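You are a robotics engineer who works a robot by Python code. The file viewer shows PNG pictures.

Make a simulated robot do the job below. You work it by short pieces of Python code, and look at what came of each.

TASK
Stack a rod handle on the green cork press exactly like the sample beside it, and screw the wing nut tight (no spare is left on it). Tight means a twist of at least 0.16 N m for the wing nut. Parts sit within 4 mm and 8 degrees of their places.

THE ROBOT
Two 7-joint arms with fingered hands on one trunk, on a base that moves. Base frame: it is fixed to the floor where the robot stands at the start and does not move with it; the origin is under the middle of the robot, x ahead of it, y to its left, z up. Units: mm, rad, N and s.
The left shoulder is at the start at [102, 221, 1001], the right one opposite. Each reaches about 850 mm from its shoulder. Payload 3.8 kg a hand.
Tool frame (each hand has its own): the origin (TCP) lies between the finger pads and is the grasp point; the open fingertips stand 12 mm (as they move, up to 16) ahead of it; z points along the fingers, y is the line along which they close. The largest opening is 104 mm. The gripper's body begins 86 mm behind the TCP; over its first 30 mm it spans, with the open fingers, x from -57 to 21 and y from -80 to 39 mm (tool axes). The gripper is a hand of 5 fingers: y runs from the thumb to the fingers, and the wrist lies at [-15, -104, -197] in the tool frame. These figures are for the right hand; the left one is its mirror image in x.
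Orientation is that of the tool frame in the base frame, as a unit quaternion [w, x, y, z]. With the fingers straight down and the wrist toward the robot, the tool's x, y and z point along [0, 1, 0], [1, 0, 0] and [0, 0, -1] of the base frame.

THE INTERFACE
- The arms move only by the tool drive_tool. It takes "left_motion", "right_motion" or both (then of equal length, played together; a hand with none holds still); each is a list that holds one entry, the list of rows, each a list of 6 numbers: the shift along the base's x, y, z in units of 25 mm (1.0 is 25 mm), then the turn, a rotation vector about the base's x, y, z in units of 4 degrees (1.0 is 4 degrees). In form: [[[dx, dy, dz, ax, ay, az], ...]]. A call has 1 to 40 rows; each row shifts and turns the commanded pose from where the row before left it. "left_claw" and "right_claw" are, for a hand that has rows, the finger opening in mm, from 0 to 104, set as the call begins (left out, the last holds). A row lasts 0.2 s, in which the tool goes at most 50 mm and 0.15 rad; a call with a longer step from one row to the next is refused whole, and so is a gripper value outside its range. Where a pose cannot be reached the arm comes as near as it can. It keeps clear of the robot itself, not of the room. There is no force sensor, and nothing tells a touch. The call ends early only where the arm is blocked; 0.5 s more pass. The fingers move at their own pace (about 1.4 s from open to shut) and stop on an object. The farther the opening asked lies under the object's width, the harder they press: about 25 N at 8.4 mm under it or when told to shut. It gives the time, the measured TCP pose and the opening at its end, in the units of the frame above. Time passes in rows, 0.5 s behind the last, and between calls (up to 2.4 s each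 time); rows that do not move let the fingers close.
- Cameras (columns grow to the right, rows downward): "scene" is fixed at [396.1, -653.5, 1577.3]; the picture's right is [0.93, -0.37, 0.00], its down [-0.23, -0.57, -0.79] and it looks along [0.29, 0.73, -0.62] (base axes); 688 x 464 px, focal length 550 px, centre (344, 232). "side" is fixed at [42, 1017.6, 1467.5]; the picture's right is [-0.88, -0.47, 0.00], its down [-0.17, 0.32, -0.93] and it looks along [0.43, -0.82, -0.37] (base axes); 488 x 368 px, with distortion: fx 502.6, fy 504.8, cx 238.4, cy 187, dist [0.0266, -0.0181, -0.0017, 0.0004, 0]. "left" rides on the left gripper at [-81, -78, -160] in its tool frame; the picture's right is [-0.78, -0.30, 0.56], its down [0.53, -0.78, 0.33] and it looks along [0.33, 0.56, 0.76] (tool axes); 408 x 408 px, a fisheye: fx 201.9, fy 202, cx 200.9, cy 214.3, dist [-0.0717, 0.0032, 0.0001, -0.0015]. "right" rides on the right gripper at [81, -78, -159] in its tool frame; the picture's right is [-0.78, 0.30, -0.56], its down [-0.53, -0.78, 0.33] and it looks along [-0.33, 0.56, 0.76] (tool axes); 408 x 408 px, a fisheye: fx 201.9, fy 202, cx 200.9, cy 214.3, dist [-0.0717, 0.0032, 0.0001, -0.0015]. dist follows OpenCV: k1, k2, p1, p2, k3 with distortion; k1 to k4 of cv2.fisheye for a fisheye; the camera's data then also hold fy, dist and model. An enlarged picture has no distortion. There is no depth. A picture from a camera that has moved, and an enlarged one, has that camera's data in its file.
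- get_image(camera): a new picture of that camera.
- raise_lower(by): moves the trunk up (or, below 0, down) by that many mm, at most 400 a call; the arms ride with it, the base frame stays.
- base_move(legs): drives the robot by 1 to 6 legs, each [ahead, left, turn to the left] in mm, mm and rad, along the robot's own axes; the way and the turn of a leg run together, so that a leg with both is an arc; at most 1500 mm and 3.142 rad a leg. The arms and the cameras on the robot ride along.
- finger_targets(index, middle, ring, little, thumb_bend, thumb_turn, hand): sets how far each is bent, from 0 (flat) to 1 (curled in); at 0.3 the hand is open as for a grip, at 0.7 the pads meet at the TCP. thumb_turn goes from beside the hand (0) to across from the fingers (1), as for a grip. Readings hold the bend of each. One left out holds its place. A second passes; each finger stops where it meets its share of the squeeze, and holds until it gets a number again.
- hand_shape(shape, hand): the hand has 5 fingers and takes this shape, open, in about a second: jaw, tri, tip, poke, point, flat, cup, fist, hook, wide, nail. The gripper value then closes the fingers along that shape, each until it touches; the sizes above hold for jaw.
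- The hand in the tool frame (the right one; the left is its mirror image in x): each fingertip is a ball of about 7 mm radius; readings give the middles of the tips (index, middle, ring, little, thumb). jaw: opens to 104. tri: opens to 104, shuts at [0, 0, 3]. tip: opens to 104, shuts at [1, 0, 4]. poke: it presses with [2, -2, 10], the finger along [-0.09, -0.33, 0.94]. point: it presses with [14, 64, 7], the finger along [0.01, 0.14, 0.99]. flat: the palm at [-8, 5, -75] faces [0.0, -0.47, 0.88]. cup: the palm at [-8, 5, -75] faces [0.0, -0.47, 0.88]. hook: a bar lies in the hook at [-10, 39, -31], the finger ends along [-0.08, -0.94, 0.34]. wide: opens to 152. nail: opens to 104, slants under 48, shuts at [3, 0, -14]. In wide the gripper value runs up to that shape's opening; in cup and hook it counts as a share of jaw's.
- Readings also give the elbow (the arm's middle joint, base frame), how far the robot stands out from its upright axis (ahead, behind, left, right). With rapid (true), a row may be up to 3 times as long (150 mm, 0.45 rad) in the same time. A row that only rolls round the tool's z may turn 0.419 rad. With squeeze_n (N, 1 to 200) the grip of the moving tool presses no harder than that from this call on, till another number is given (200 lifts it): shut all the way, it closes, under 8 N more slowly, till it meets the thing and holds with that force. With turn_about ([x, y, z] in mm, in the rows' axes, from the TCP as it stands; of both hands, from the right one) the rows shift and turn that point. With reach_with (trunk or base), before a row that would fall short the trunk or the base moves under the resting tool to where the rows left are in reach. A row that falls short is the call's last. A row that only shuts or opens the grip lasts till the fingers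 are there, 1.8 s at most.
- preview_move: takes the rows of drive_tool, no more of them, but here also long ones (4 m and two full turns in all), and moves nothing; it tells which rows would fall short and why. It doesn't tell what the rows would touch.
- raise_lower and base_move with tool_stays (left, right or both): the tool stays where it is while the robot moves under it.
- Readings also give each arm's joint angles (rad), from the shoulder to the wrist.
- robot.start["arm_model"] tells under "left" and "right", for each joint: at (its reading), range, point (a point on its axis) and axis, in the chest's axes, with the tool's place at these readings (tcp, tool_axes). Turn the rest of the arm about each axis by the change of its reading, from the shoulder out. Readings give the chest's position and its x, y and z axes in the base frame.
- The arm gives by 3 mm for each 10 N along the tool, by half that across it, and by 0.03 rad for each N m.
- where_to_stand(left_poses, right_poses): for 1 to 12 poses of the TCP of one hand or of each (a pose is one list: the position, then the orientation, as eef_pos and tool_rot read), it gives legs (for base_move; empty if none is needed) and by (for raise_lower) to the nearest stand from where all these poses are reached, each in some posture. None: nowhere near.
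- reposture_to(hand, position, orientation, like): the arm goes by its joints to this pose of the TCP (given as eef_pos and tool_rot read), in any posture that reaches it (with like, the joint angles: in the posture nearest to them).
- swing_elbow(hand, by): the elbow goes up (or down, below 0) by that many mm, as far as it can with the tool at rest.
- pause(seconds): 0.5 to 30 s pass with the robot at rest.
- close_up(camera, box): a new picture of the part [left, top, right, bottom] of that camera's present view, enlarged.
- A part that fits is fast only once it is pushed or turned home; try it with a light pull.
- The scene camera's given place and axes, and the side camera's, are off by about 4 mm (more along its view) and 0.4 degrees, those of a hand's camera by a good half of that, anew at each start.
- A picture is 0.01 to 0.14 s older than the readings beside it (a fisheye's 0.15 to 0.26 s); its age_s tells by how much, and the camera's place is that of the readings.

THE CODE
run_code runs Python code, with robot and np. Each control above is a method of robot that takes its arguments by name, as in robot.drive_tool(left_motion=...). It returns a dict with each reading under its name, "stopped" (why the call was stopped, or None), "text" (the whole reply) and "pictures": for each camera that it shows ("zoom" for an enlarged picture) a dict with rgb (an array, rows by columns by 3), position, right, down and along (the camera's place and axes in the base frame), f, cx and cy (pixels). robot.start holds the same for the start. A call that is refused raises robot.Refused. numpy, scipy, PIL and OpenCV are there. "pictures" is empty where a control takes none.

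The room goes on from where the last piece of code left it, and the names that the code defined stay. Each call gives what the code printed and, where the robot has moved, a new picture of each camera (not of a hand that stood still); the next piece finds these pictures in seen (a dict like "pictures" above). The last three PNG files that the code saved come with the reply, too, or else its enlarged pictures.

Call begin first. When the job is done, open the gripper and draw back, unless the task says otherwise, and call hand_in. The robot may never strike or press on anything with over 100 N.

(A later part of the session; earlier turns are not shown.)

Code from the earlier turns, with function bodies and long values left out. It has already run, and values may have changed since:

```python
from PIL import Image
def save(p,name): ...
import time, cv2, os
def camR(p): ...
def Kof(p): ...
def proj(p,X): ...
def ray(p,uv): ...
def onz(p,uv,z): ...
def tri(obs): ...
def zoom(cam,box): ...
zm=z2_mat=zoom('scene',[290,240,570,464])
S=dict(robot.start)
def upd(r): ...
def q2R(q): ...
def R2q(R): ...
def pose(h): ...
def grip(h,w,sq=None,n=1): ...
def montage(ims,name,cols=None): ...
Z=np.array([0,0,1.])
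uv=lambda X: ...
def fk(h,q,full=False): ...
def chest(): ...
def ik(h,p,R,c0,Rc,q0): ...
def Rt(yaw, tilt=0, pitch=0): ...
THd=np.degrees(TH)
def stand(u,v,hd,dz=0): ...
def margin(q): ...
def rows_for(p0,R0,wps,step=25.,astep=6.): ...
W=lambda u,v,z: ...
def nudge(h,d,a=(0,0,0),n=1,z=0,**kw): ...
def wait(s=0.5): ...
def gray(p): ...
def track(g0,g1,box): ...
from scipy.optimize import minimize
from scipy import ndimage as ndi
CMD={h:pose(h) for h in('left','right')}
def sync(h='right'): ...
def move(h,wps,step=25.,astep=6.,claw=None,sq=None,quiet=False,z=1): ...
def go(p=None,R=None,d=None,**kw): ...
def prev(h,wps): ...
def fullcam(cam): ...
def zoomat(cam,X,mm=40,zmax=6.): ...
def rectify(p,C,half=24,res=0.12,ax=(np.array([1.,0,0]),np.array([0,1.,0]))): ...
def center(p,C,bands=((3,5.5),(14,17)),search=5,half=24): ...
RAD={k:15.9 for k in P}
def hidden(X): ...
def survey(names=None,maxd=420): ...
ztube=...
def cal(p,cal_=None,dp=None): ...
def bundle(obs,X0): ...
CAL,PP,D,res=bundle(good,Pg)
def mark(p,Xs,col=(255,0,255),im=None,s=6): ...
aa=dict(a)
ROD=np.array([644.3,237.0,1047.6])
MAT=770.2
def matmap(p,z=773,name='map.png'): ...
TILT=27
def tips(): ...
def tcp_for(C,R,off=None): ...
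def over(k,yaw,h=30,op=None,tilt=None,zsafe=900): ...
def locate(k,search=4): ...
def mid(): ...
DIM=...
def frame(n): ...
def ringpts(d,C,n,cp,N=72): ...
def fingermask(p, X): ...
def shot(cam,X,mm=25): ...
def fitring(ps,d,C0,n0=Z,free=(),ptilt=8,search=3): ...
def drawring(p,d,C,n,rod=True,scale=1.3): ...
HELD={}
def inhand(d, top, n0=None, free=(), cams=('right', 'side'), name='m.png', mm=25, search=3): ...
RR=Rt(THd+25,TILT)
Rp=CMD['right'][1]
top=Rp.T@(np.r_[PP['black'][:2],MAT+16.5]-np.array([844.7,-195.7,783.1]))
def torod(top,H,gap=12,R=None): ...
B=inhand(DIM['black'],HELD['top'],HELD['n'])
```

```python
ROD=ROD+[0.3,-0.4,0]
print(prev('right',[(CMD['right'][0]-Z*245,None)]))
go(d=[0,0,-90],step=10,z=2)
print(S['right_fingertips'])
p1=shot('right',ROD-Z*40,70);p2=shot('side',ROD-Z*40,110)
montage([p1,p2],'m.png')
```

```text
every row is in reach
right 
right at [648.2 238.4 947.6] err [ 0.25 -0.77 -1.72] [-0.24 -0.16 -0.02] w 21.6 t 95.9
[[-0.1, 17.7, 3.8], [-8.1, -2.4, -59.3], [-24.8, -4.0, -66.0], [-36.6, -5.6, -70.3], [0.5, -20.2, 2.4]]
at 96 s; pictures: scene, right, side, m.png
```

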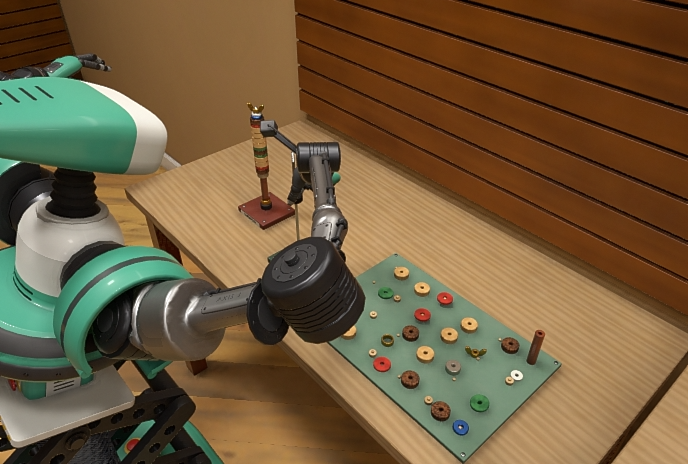

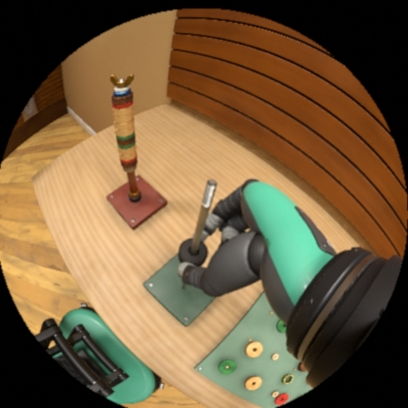

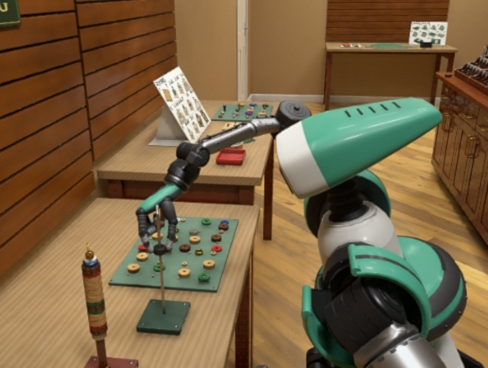

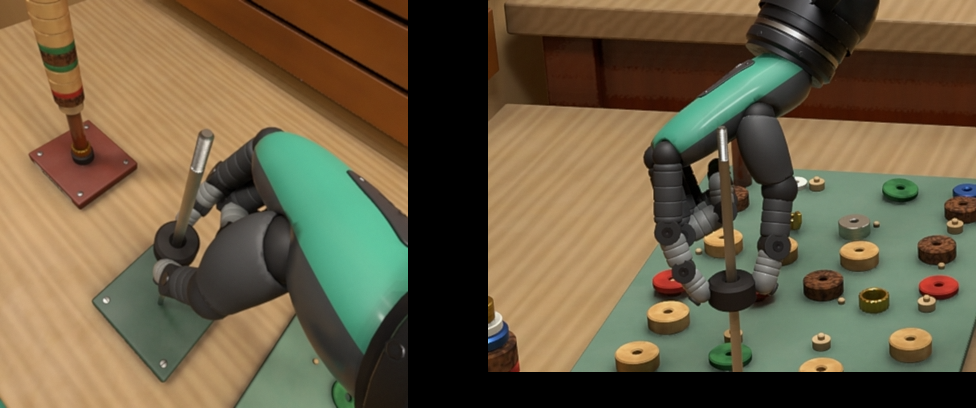

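```python
go(d=[0,0,-153.5],step=12,z=2)
pa=shot('side',ROD*[1,1,0]+Z*790,40)
def release(op=50,back=45,up=40):
    grip('right',op,n=2)
    R=CMD['right'][1];h=R[:,0]*[1,1,0];h/=np.linalg.norm(h);p=CMD['right'][0]
    move('right',[(p+Z*6-h*5,None,6),(p-h*back+Z*up,None,15)],quiet=True)
release()
montage([pa,shot('side',ROD*[1,1,0]+Z*790,40),shot('right',ROD*[1,1,0]+Z*790,40)],'m.png')
```

```text
right at [648.2 237.7 792.8] err [ 0.25 -0.07 -0.42] [-0.24 -0.16 -0.02] w 21.3 t 99.2
at 103 s; pictures: scene, right, side, m.png
```

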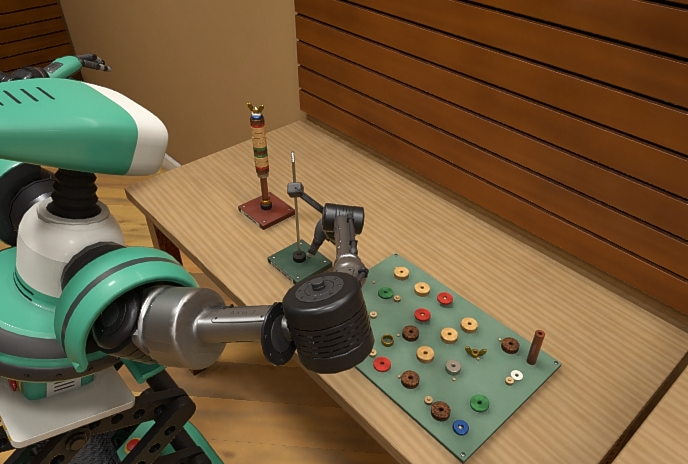

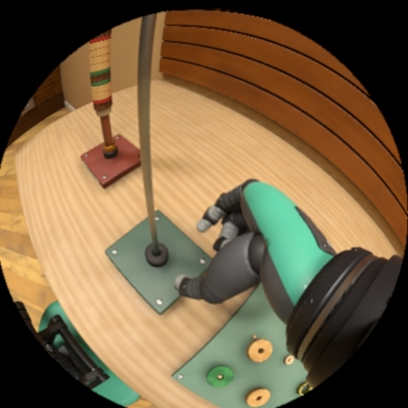

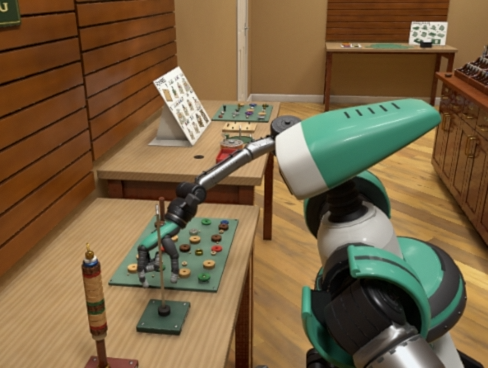

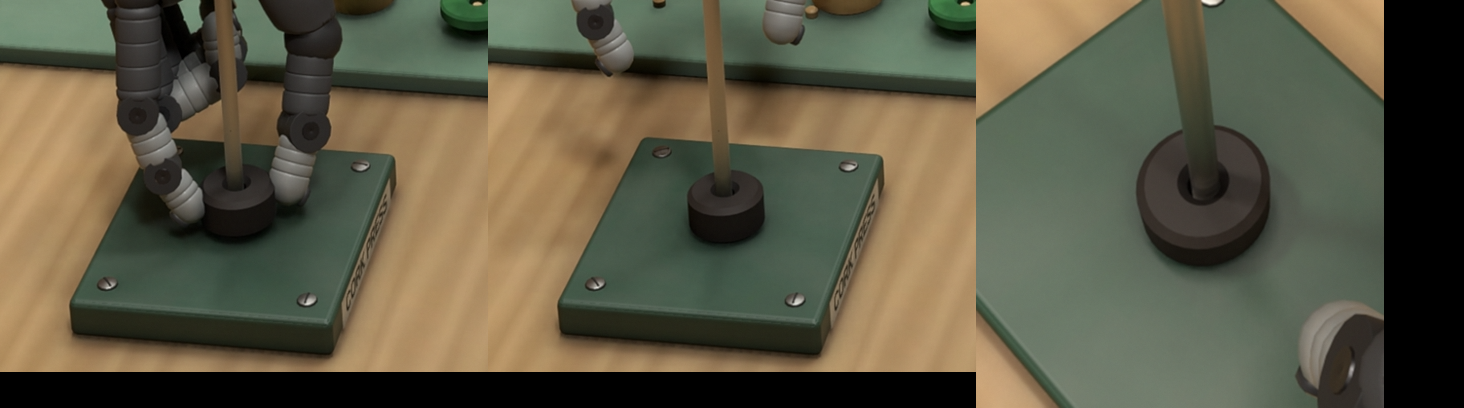

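```python
zmm=dict(zm);zmm['cam']='scene'
X,e=tri([(cal(aa),(223.5,20.5)),(cal(zmm),(572.5,193.5)),(cal(ztube),(248,159))]);print(X,e)
print(onz(cal(ztube),(222,230),MAT))
PP['tube']=X;RAD['tube']=8.6
def leave(z=900):
    p=CMD['right'][0];move('right',[(W(690,-130,max(z,p[2])),None,25)],quiet=True,z=0)
leave(930)
Rk=Rt(THd-12,TILT);p=tcp_for(X+Z*22,Rk)
print(prev('right',[(np.r_[p[:2],930],Rk),(p,Rk),(p-Z*45,Rk)]))
move('right',[(np.r_[p[:2],930],Rk,35),(p,Rk,20)],claw=36,z=3)
ps=[shot('right',X-Z*30,50),shot('side',X-Z*30,50)]
C,n,dd,s=fitring(ps,DIM['tube'],X,Z,('R','H'),ptilt=1);print(C-X,n,dd,s)
montage([drawring(p,dd,C,n,False) for p in ps],'m.png')
```

```text
[ 949.09 -182.65  847.24] [0.53, 0.54, 0.1]
[ 949.52 -182.56  770.2 ]
every row is in reach
right 
right at [ 948.6 -185.9  874.6] err [ 0.75  1.5  -2.11] [-0.22 -0.07  0.23] w 36.3 t 108.0
[ 0.28 -0.07  1.12] [-0.  0.  1.] {'R': np.float64(8.349461892118434), 'H': np.float64(76.82897829071032), 'c': 0.8, 'rh': 3.5, 'c2': 1.2} 1.3724222370342123
at 108 s; pictures: scene, right, side, m.png
```

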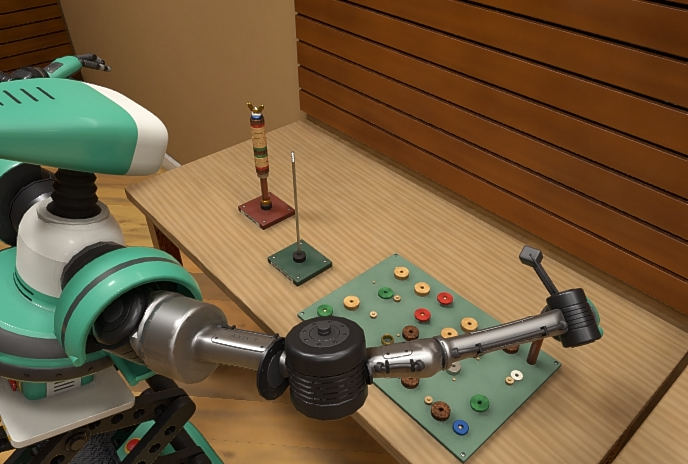

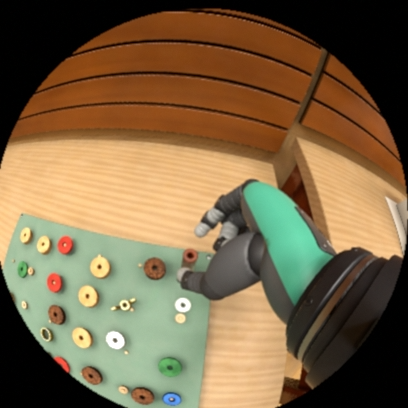

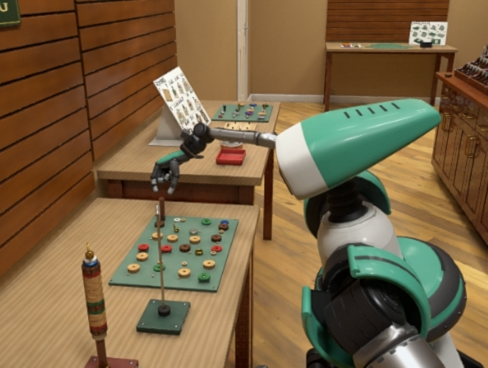

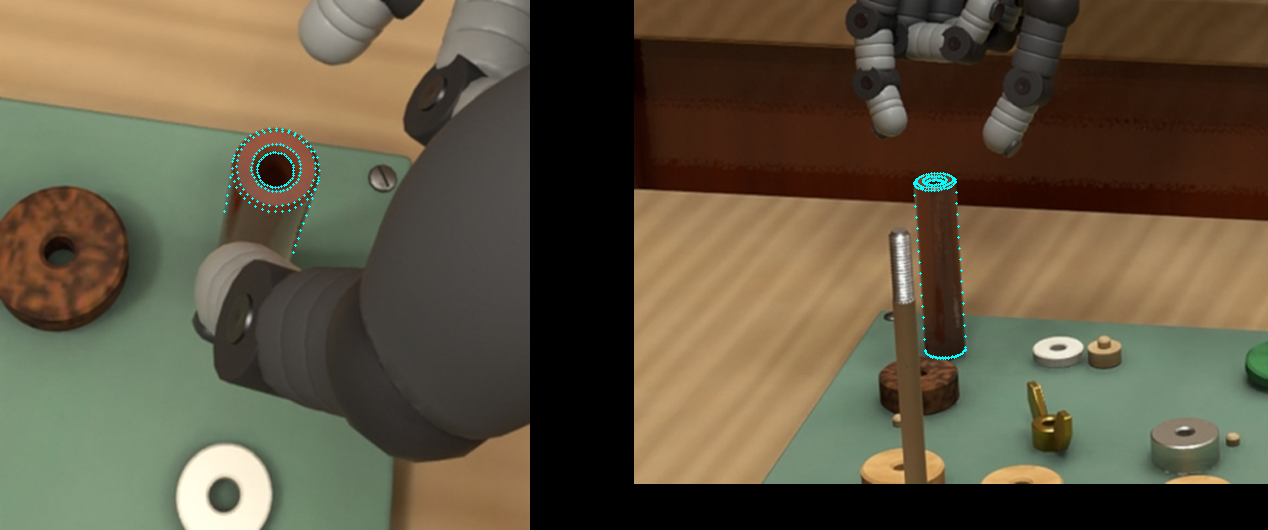

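```python
DIM['tube'].update(R=8.4,H=77)
OFF=np.array([0.1,-1.0,3.7])
Xt=np.array([949.3,-182.6,847.5])
go(tcp_for(Xt-Z*22,Rk)+[0.4,0.6,0],step=10,z=2)
pa=shot('right',Xt-Z*20,30);t0_,R0_=pose('right')
r=grip('right',0,sq=7,n=3);print(r['right_width'],r['right_fingertips'])
top=R0_.T@(Xt-t0_)
go(d=[0,0,25],step=6,z=3)
B=inhand(DIM['tube'],top,mm=50,name=None)
montage([pa]+[drawring(p,HELD['d'],HELD['C'],HELD['N'],False,1) for p in HELD['ps']],'m.png')
```

```text
right at [ 949.5 -184.1  829.9] err [ 1.45  0.49 -1.15] [-0.22 -0.07  0.23] w 36.3 t 109.6
10.2 [[1.2, 11.4, 4.0], [-9.2, -3.0, -55.8], [-25.0, -7.3, -63.3], [-36.4, -7.1, -68.9], [0.2, -15.1, 2.9]]
right at [ 950.1 -183.7  854.7] err [ 0.85  0.09 -0.95] [0.03 0.04 0.18] w 10.6 t 113.4
score 1.32 moved [-4.07  0.98  1.8 ] tilt(deg x,y) [0.44 0.47] bottom-rod [ 300.6  -418.38 -250.5 ] {}
at 113 s; pictures: scene, right, side, m.png
```

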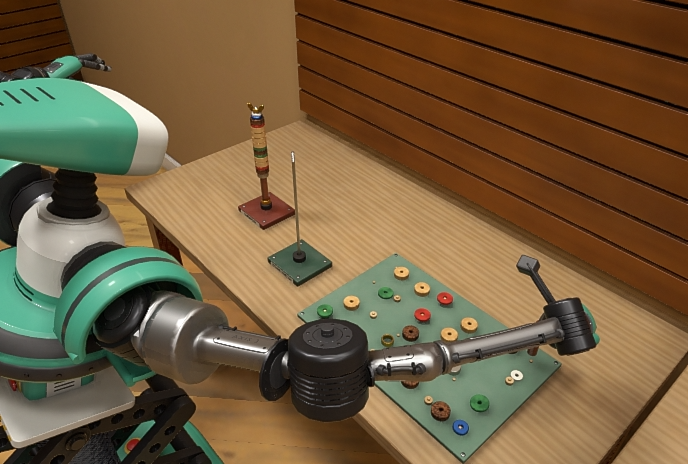

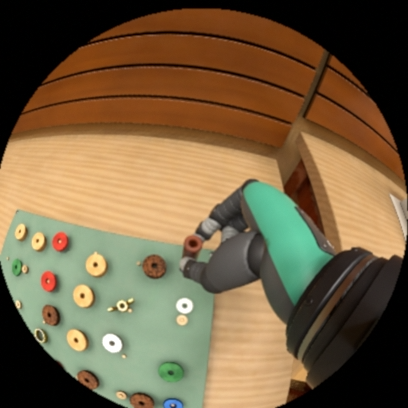

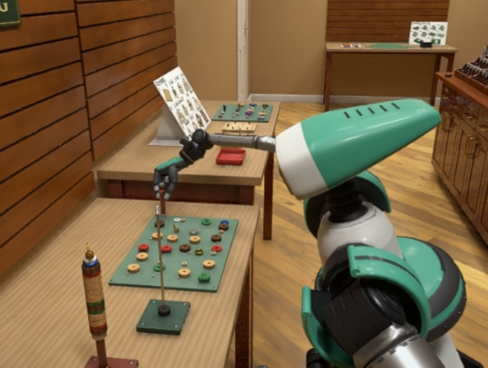

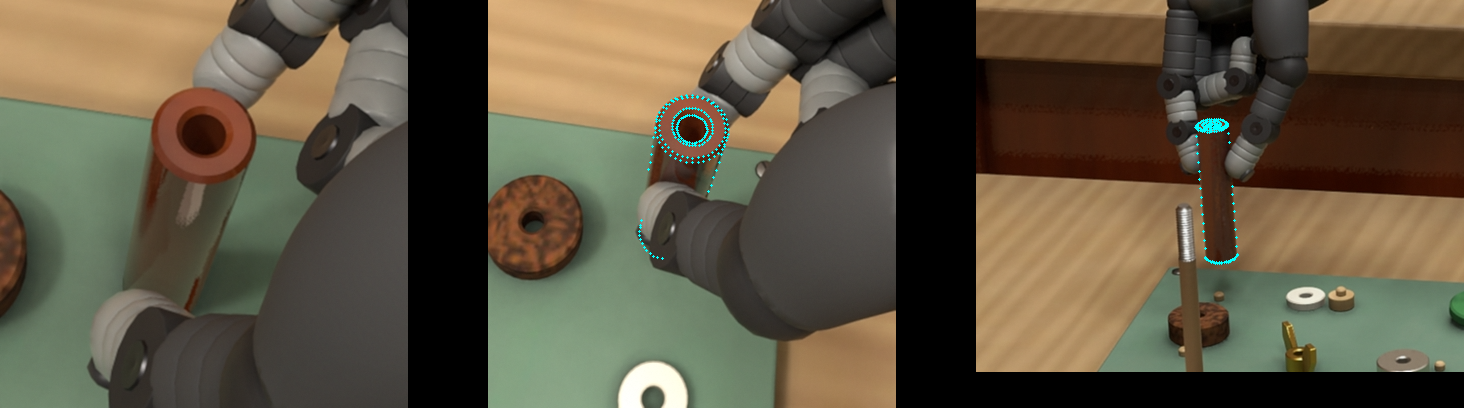

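```python
OFF=np.array([0.1,-3.0,3.7])
def torod(top,H,gap=12,R=None):
    R=RR if R is None else R
    p=ROD+Z*(gap+H)-R@top;p0=CMD['right'][0];zs=max(p[2]+10,1080)
    a=p0.copy();a[2]=max(a[2],830+H);b=W(690,-110,zs)
    move('right',[(a,None,20),(b,R,30),(np.r_[p[:2],zs],R,20),(p,R,10)],z=4,quiet=True)
torod(HELD['top'],77)
B=inhand(DIM['tube'],HELD['top'],mm=55,name=None)
pc=shot('scene',HELD['C']-Z*45,55)
montage([drawring(p,HELD['d'],HELD['C'],HELD['N'],True,1.1) for p in HELD['ps']+[pc]],'m.png')
```

```text
score 1.36 moved [-0.11  1.52 -0.19] tilt(deg x,y) [0.19 0.45] bottom-rod [-0.97  0.74 14.2 ] {}
at 120 s; pictures: scene, right, side
```

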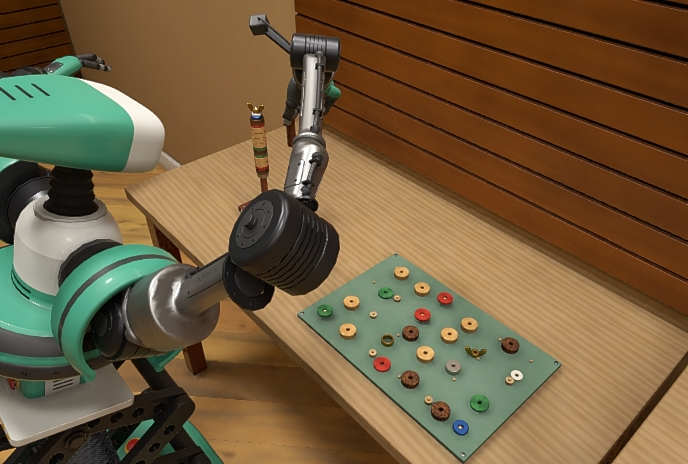

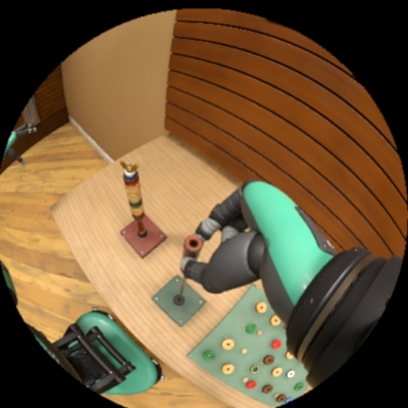

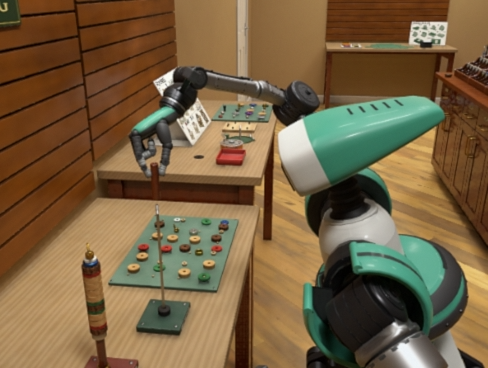

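View /workdir/runs/start0/m.png

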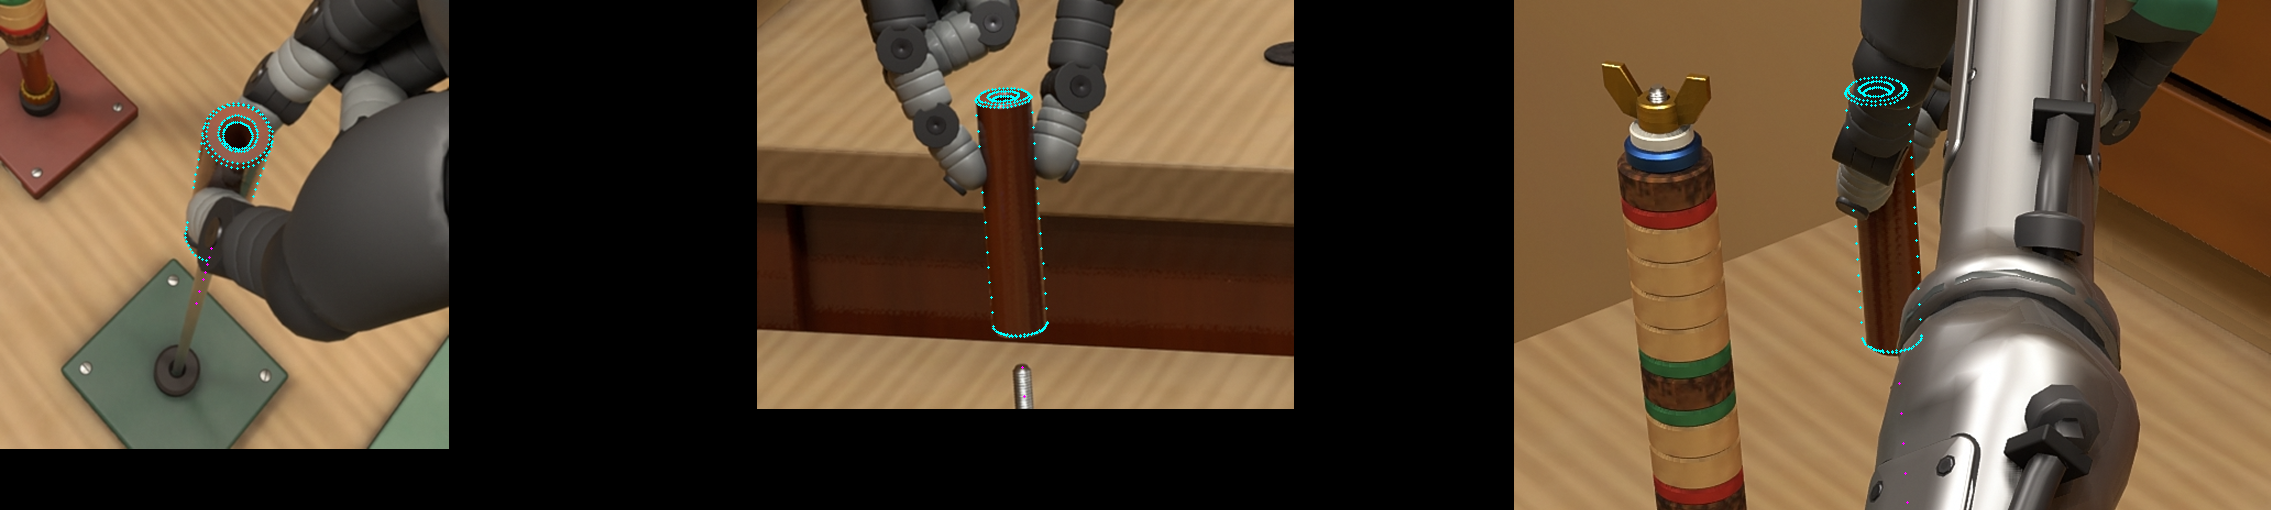

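```python
def montage(ims,name,cols=None,maxw=1380):
    ims=[np.asarray(i['rgb'] if isinstance(i,dict) else i).astype(np.uint8) for i in ims];cols=cols or len(ims);rows=[]
    for k in range(0,len(ims),cols):
        r=ims[k:k+cols];H=max(i.shape[0] for i in r);rows.append(np.hstack([np.pad(i,((0,H-i.shape[0]),(0,0),(0,0))) for i in r]))
    Wd=max(r.shape[1] for r in rows);M=np.vstack([np.pad(r,((0,0),(0,Wd-r.shape[1]),(0,0))) for r in rows])
    if Wd>maxw: M=cv2.resize(M,None,fx=maxw/Wd,fy=maxw/Wd,interpolation=cv2.INTER_AREA)
    Image.fromarray(M).save(name)
p=CMD['right'][0]+[0.5,-0.7,0]
move('right',[(p-Z*10,None,4),(p-Z*29,None,2)],z=3)
print(S['right_fingertips'])
B=inhand(DIM['tube'],HELD['top'],mm=55)
```

```text
right at [ 650.9  235.6 1091.1] err [-0.84  0.87 -2.9 ] [ 0.    0.13 -0.05] w 11.0 t 122.8
[[1.2, 11.4, 4.0], [-9.1, -2.8, -59.2], [-25.6, -4.1, -65.8], [-37.2, -6.6, -69.8], [1.3, -15.0, 2.9]]
score 1.35 moved [ 0.64 -0.07 -1.22] tilt(deg x,y) [ 0.88 -0.23] bottom-rod [  0.65   0.18 -15.51] {}
at 123 s; pictures: scene, right, side, m.png
```

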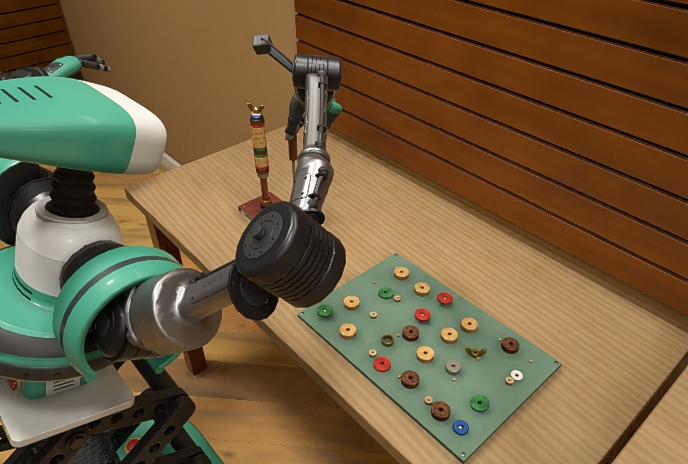

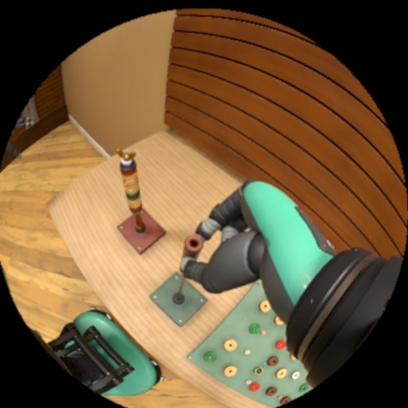

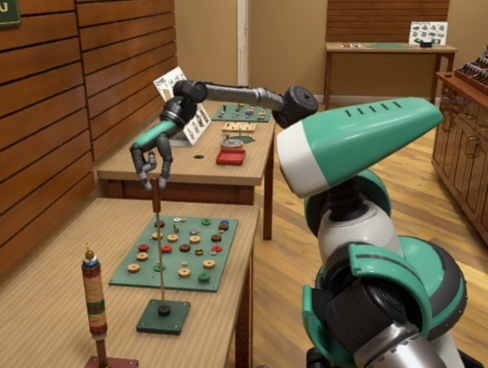

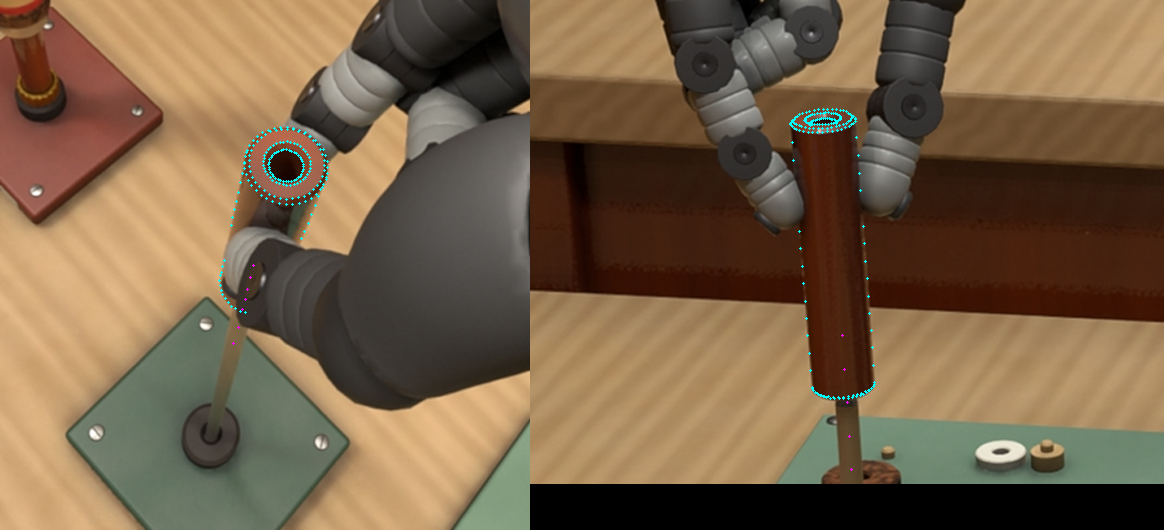

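```python
p=CMD['right'][0]+[-1.2,0,0]
move('right',[(p-Z*15,None,4),(p-Z*70,None,7),(p-Z*225,None,12),(p-Z*237.5,None,5)],z=2)
pa=shot('side',ROD*[1,1,0]+Z*830,60)
release(40)
pb=shot('side',ROD*[1,1,0]+Z*830,60)
leave(900)
over('gold',40,op=38)
ps=[shot('right',PP['gold'],25),shot('side',PP['gold'],25)]
C,n,dd,s=fitring(ps,DIM['gold'],PP['gold'],Z,('R','H','rh'),ptilt=1);print(C-PP['gold'],n,dd,s)
montage([pa,pb]+[drawring(p,dd,C,n,False,1) for p in ps],'m.png',2)
```

```text
right at [648.3 236.1 853.1] err [ 0.56  0.37 -2.4 ] [ 0.    0.13 -0.05] w 11.4 t 128.9
right at [691.8 118.5 903.6] err [ 0.37 -0.59 -3.6 ] [-0.08  0.16  0.07] w 41.1 t 133.6
right at [728.7 -44.6 816.1] err [ 0.63  0.84 -2.65] [-0.    0.08  0.02] w 38.5 t 136.1
[ 0.14 -0.82 -0.11] [0. 0. 1.] {'R': np.float64(11.57848326829937), 'H': np.float64(10.731163880719754), 'c': 0.5, 'rh': np.float64(9.20879030293965), 'c2': 0.5} 1.4677429034645453
at 136 s; pictures: scene, right, side, m.png
```

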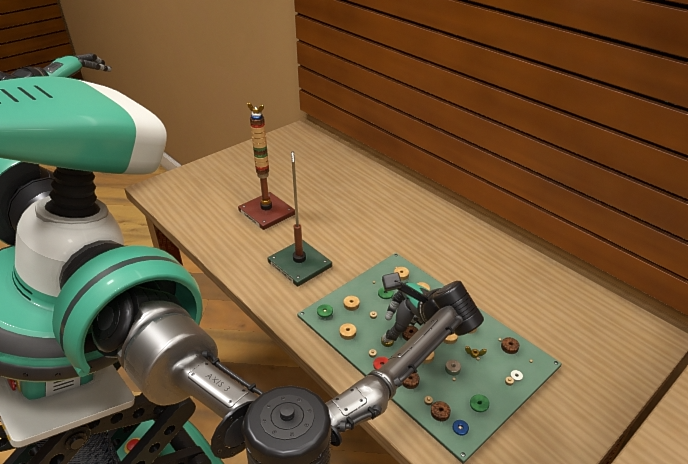

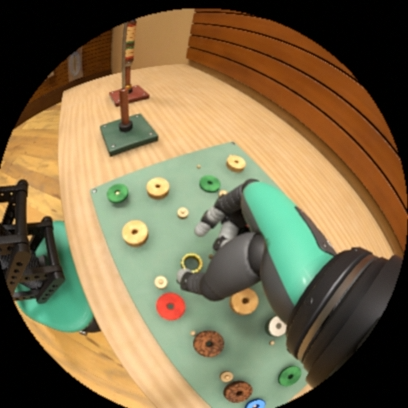

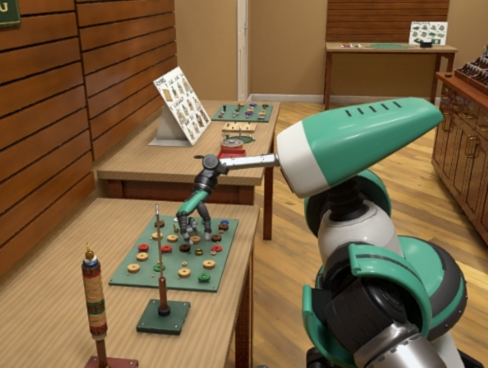

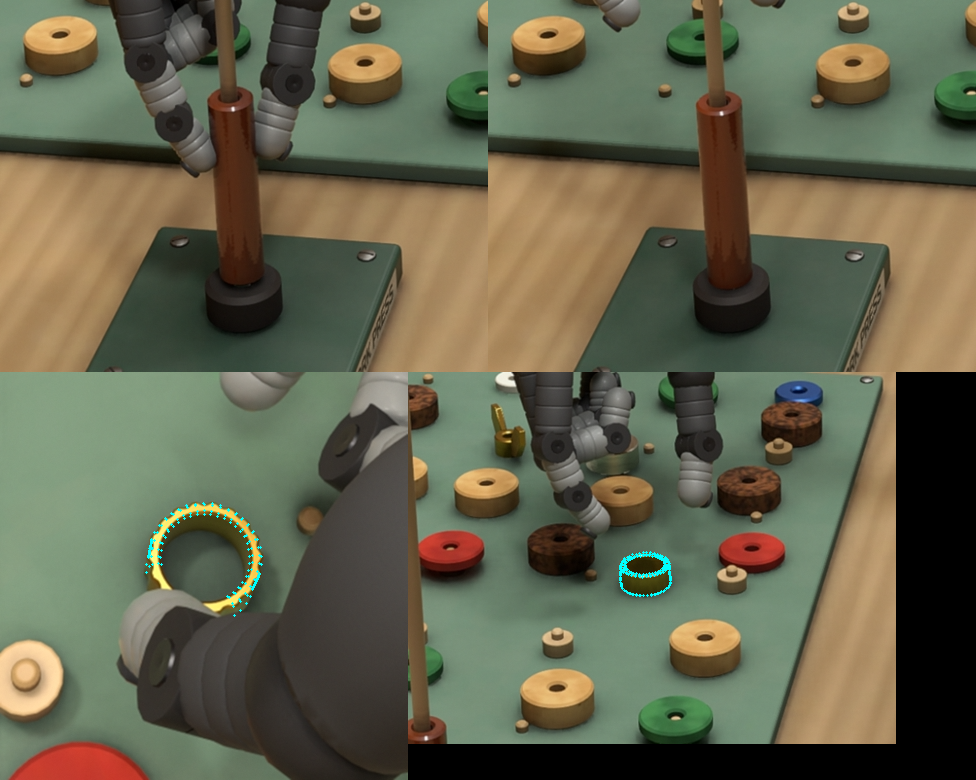

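```python
DIM['gold'].update(R=11.6,H=10.7,rh=9.2)
def rebase(g=0.8):
    p,R=CMD['right'];CMD['right']=(p+g*(pose('right')[0]-p),R)
def take(C,d,ztip,sq=7,lift=25,name='m.png',cams=('right','side')):
    # C: top-face centre of the part
    rebase();R=CMD['right'][1];p=tcp_for(np.r_[C[:2],ztip],R)
    move('right',[(p+Z*8,None,10),(p,None,4)],z=2,quiet=True)
    e=p-pose('right')[0]
    if abs(e[2])>1.0 or np.linalg.norm(e[:2])>1.6:
        rebase(0.7);move('right',[(p,None,4)],z=2,quiet=True)
    print('tips z',[round(t[2]-MAT,1) for t in tips()],'err',p-pose('right')[0])
    pa=shot('right',C,25);t0_,R0_=pose('right')
    r=grip('right',0,sq=sq,n=2)
    top=R0_.T@(C-t0_)
    move('right',[(CMD['right'][0]+Z*8,None,4),(CMD['right'][0]+Z*lift,None,8)],z=3,quiet=True)
    print('w',S['right_width'],S['right_fingertips'][0],S['right_fingertips'][4])
    inhand(d,top,name=None,cams=cams)
    montage([pa]+[drawring(p,HELD['d'],HELD['C'],HELD['N'],False,1) for p in HELD['ps']],name)
take(C,DIM['gold'],MAT+8.0)
```

```text
tips z [np.float64(8.7), np.float64(9.7)] err [ 0.06  0.12 -0.95]
w 23.4 [0.8, 17.7, 3.8] [1.1, -16.3, 3.3]
score 1.43 moved [ 0.59 -1.31  0.42] tilt(deg x,y) [1.39 0.61] bottom-rod [  81.97 -282.03 -251.97] {}
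at 141 s; pictures: scene, right, side, m.png
```

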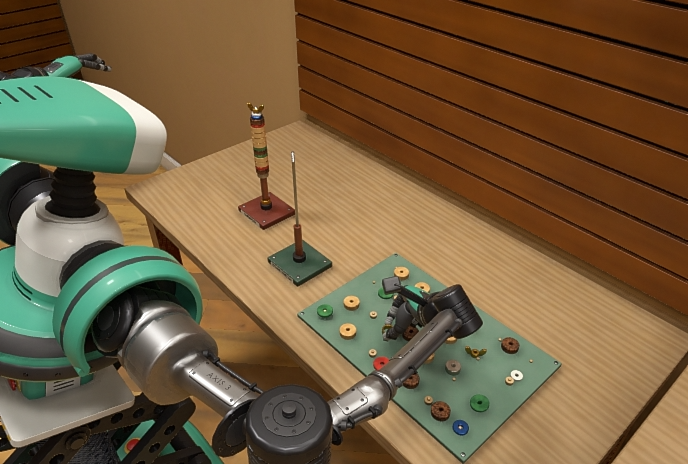

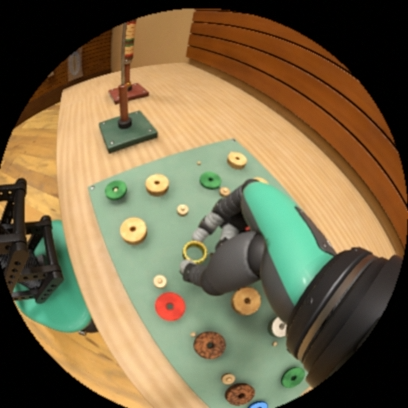

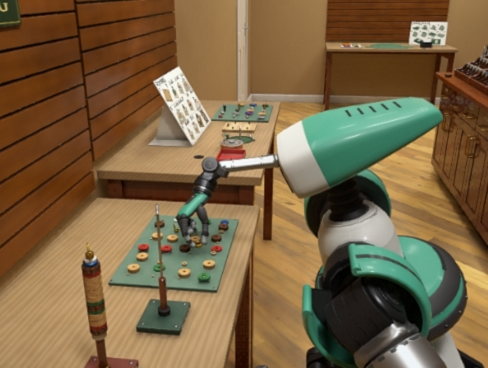

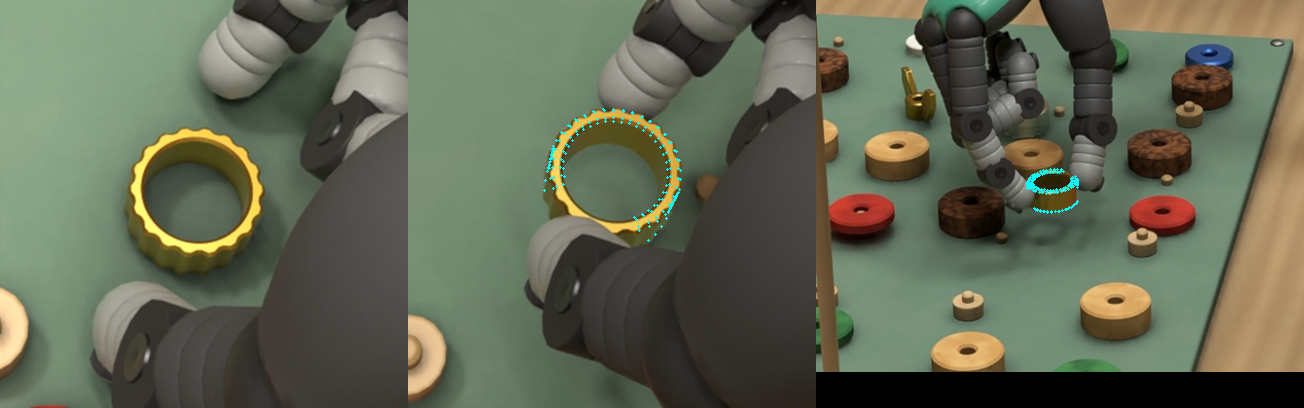

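```python
d=DIM['gold'];torod(HELD['top'],d['H'])
B=inhand(d,HELD['top'],name=None)
e=ROD-B
assert np.linalg.norm(e[:2])<5
p=CMD['right'][0]+[e[0],e[1],0]
move('right',[(p,None,4),(p-Z*30,None,6),(p+Z*(869.3+6-B[2]),None,12)],z=3)
B=inhand(d,HELD['top'])
```

```text
score 1.43 moved [0.83 1.54 0.04] tilt(deg x,y) [ 3.07 -1.  ] bottom-rod [-0.48  3.72 12.69] {}
right at [648.5 235.2 886.2] err [-0.37 -0.12 -0.12] [-0.19 -0.06 -0.01] w 23.4 t 150.7
score 1.27 moved [-0.51  0.41  1.37] tilt(deg x,y) [2.29 0.27] bottom-rod [   0.75   -1.71 -171.46] {}
at 151 s; pictures: scene, right, side, m.png
```

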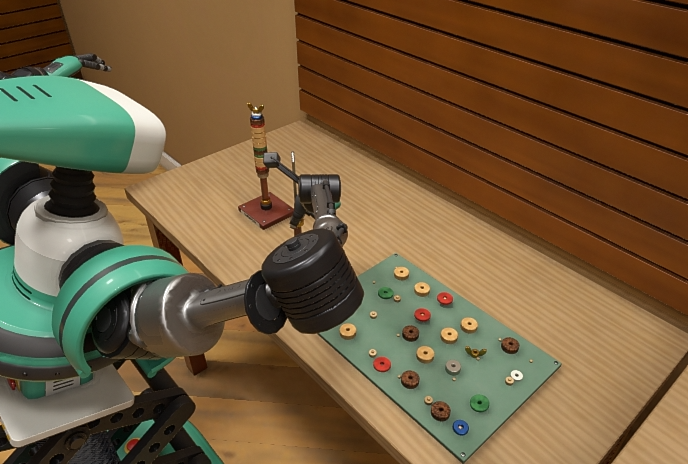

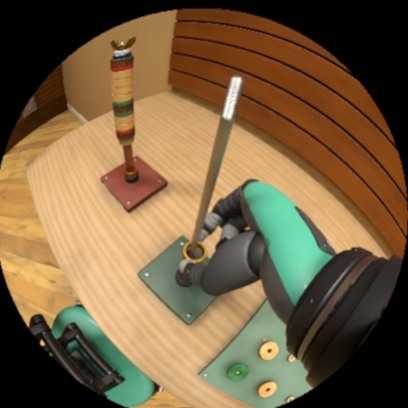

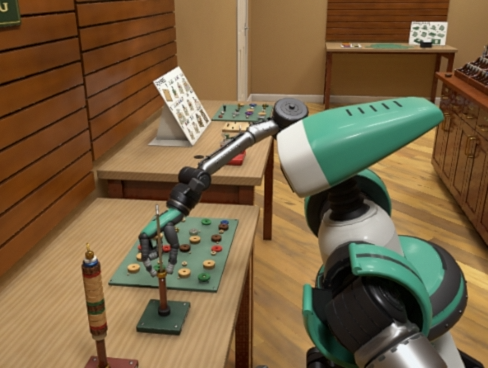

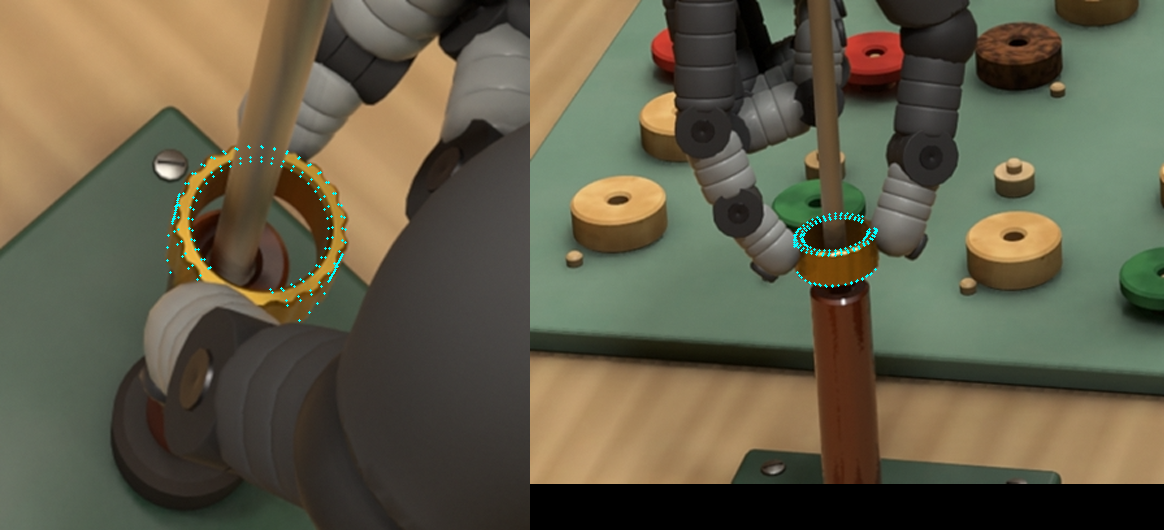

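```python
go(d=[-0.75,1.7,-3.5],step=2,z=3)
B=inhand(d,HELD['top'],HELD['n'])
```

```text
right at [647.5 236.8 883.6] err [-0.12 -0.02 -1.02] [-0.19 -0.06 -0.01] w 23.4 t 151.8
score 1.23 moved [ 0.45  0.4  -0.99] tilt(deg x,y) [3.44 0.47] bottom-rod [  -0.02    0.26 -175.03] {}
at 152 s; pictures: scene, right, side, m.png
```

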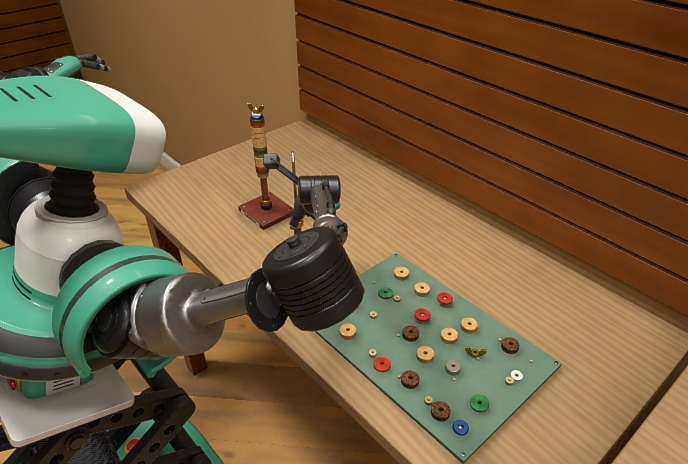

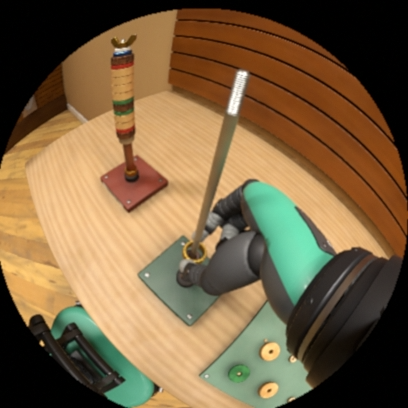

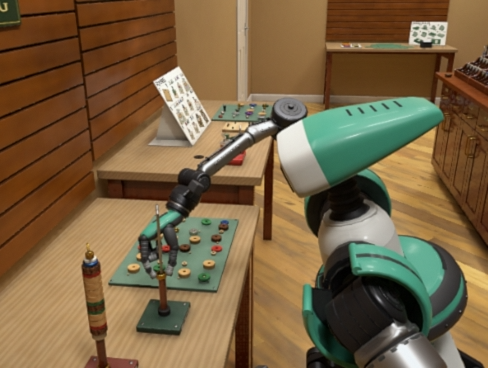

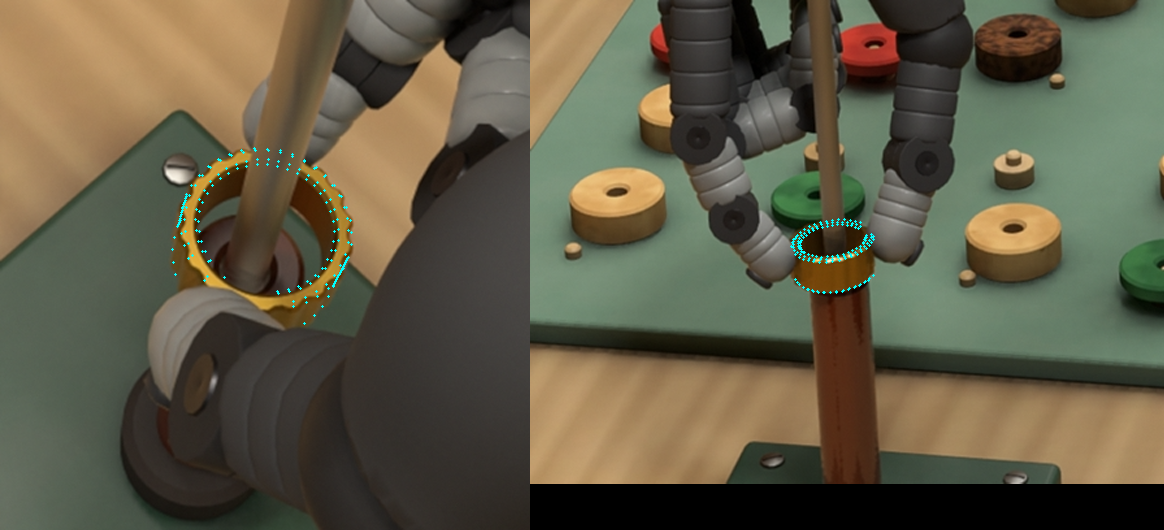

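```python
go(d=[-0.2,0,-18],step=2,z=3)
B=inhand(d,HELD['top'],HELD['n'])
```

```text
right at [646.6 236.9 865.7] err [ 0.58 -0.12 -1.12] [-0.19 -0.06 -0.01] w 23.4 t 154.5
score 1.16 moved [0.95 0.48 2.18] tilt(deg x,y) [7.55 0.46] bottom-rod [  -0.74    0.83 -190.68] {}
at 155 s; pictures: scene, right, side, m.png
```

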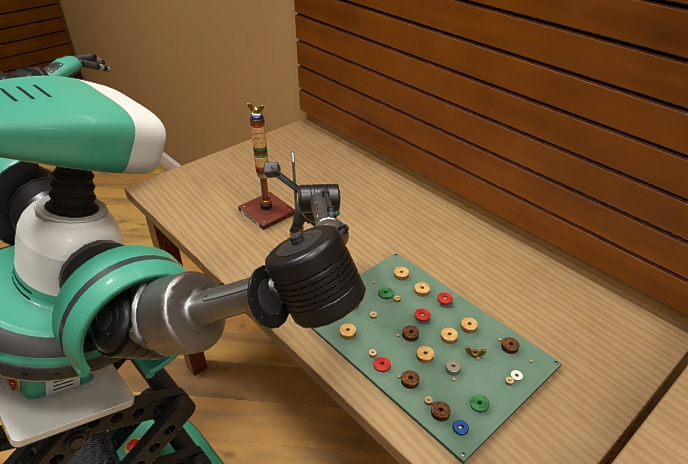

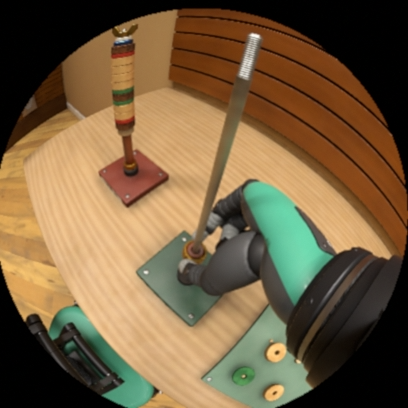

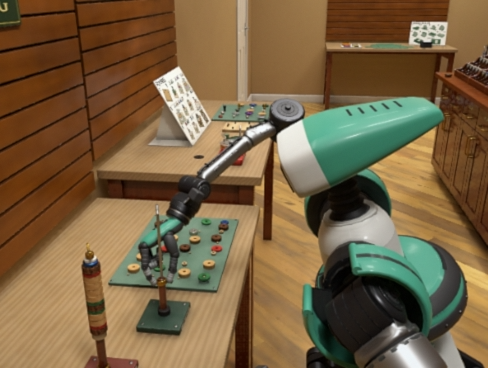

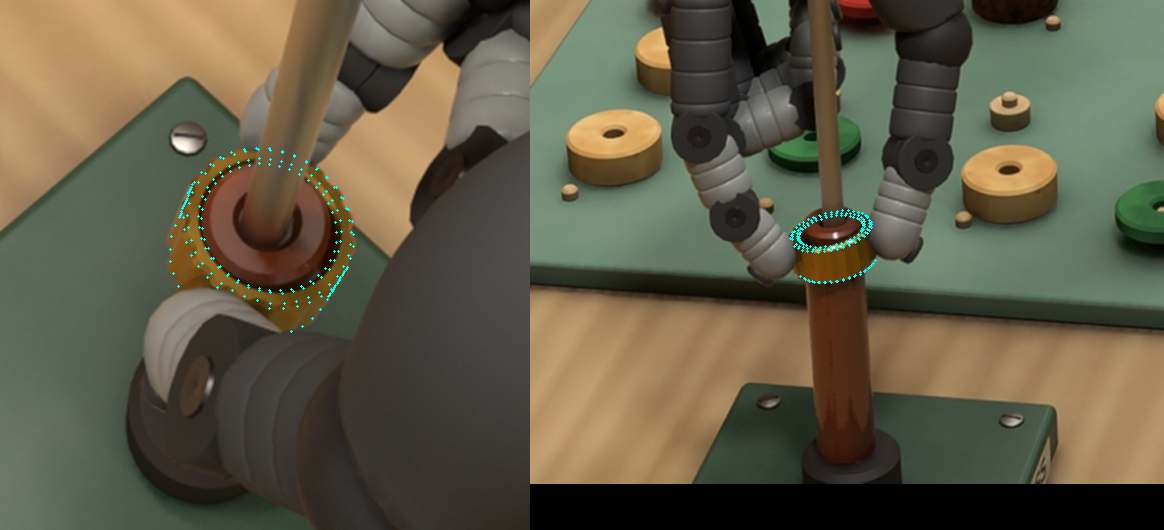

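```python
go(d=[0.3,-0.3,-12],step=2,z=3)
B=inhand(d,HELD['top'],HELD['n'])
```

```text
right at [645.7 238.1 853.4] err [ 1.78 -1.62 -0.82] [-0.19 -0.06 -0.01] w 23.4 t 156.6
score 1.00 moved [ 1.06 -2.34 -0.77] tilt(deg x,y) [8.92 0.3 ] bottom-rod [  -0.83   -0.28 -203.72] {}
at 157 s; pictures: scene, right, side, m.png
```

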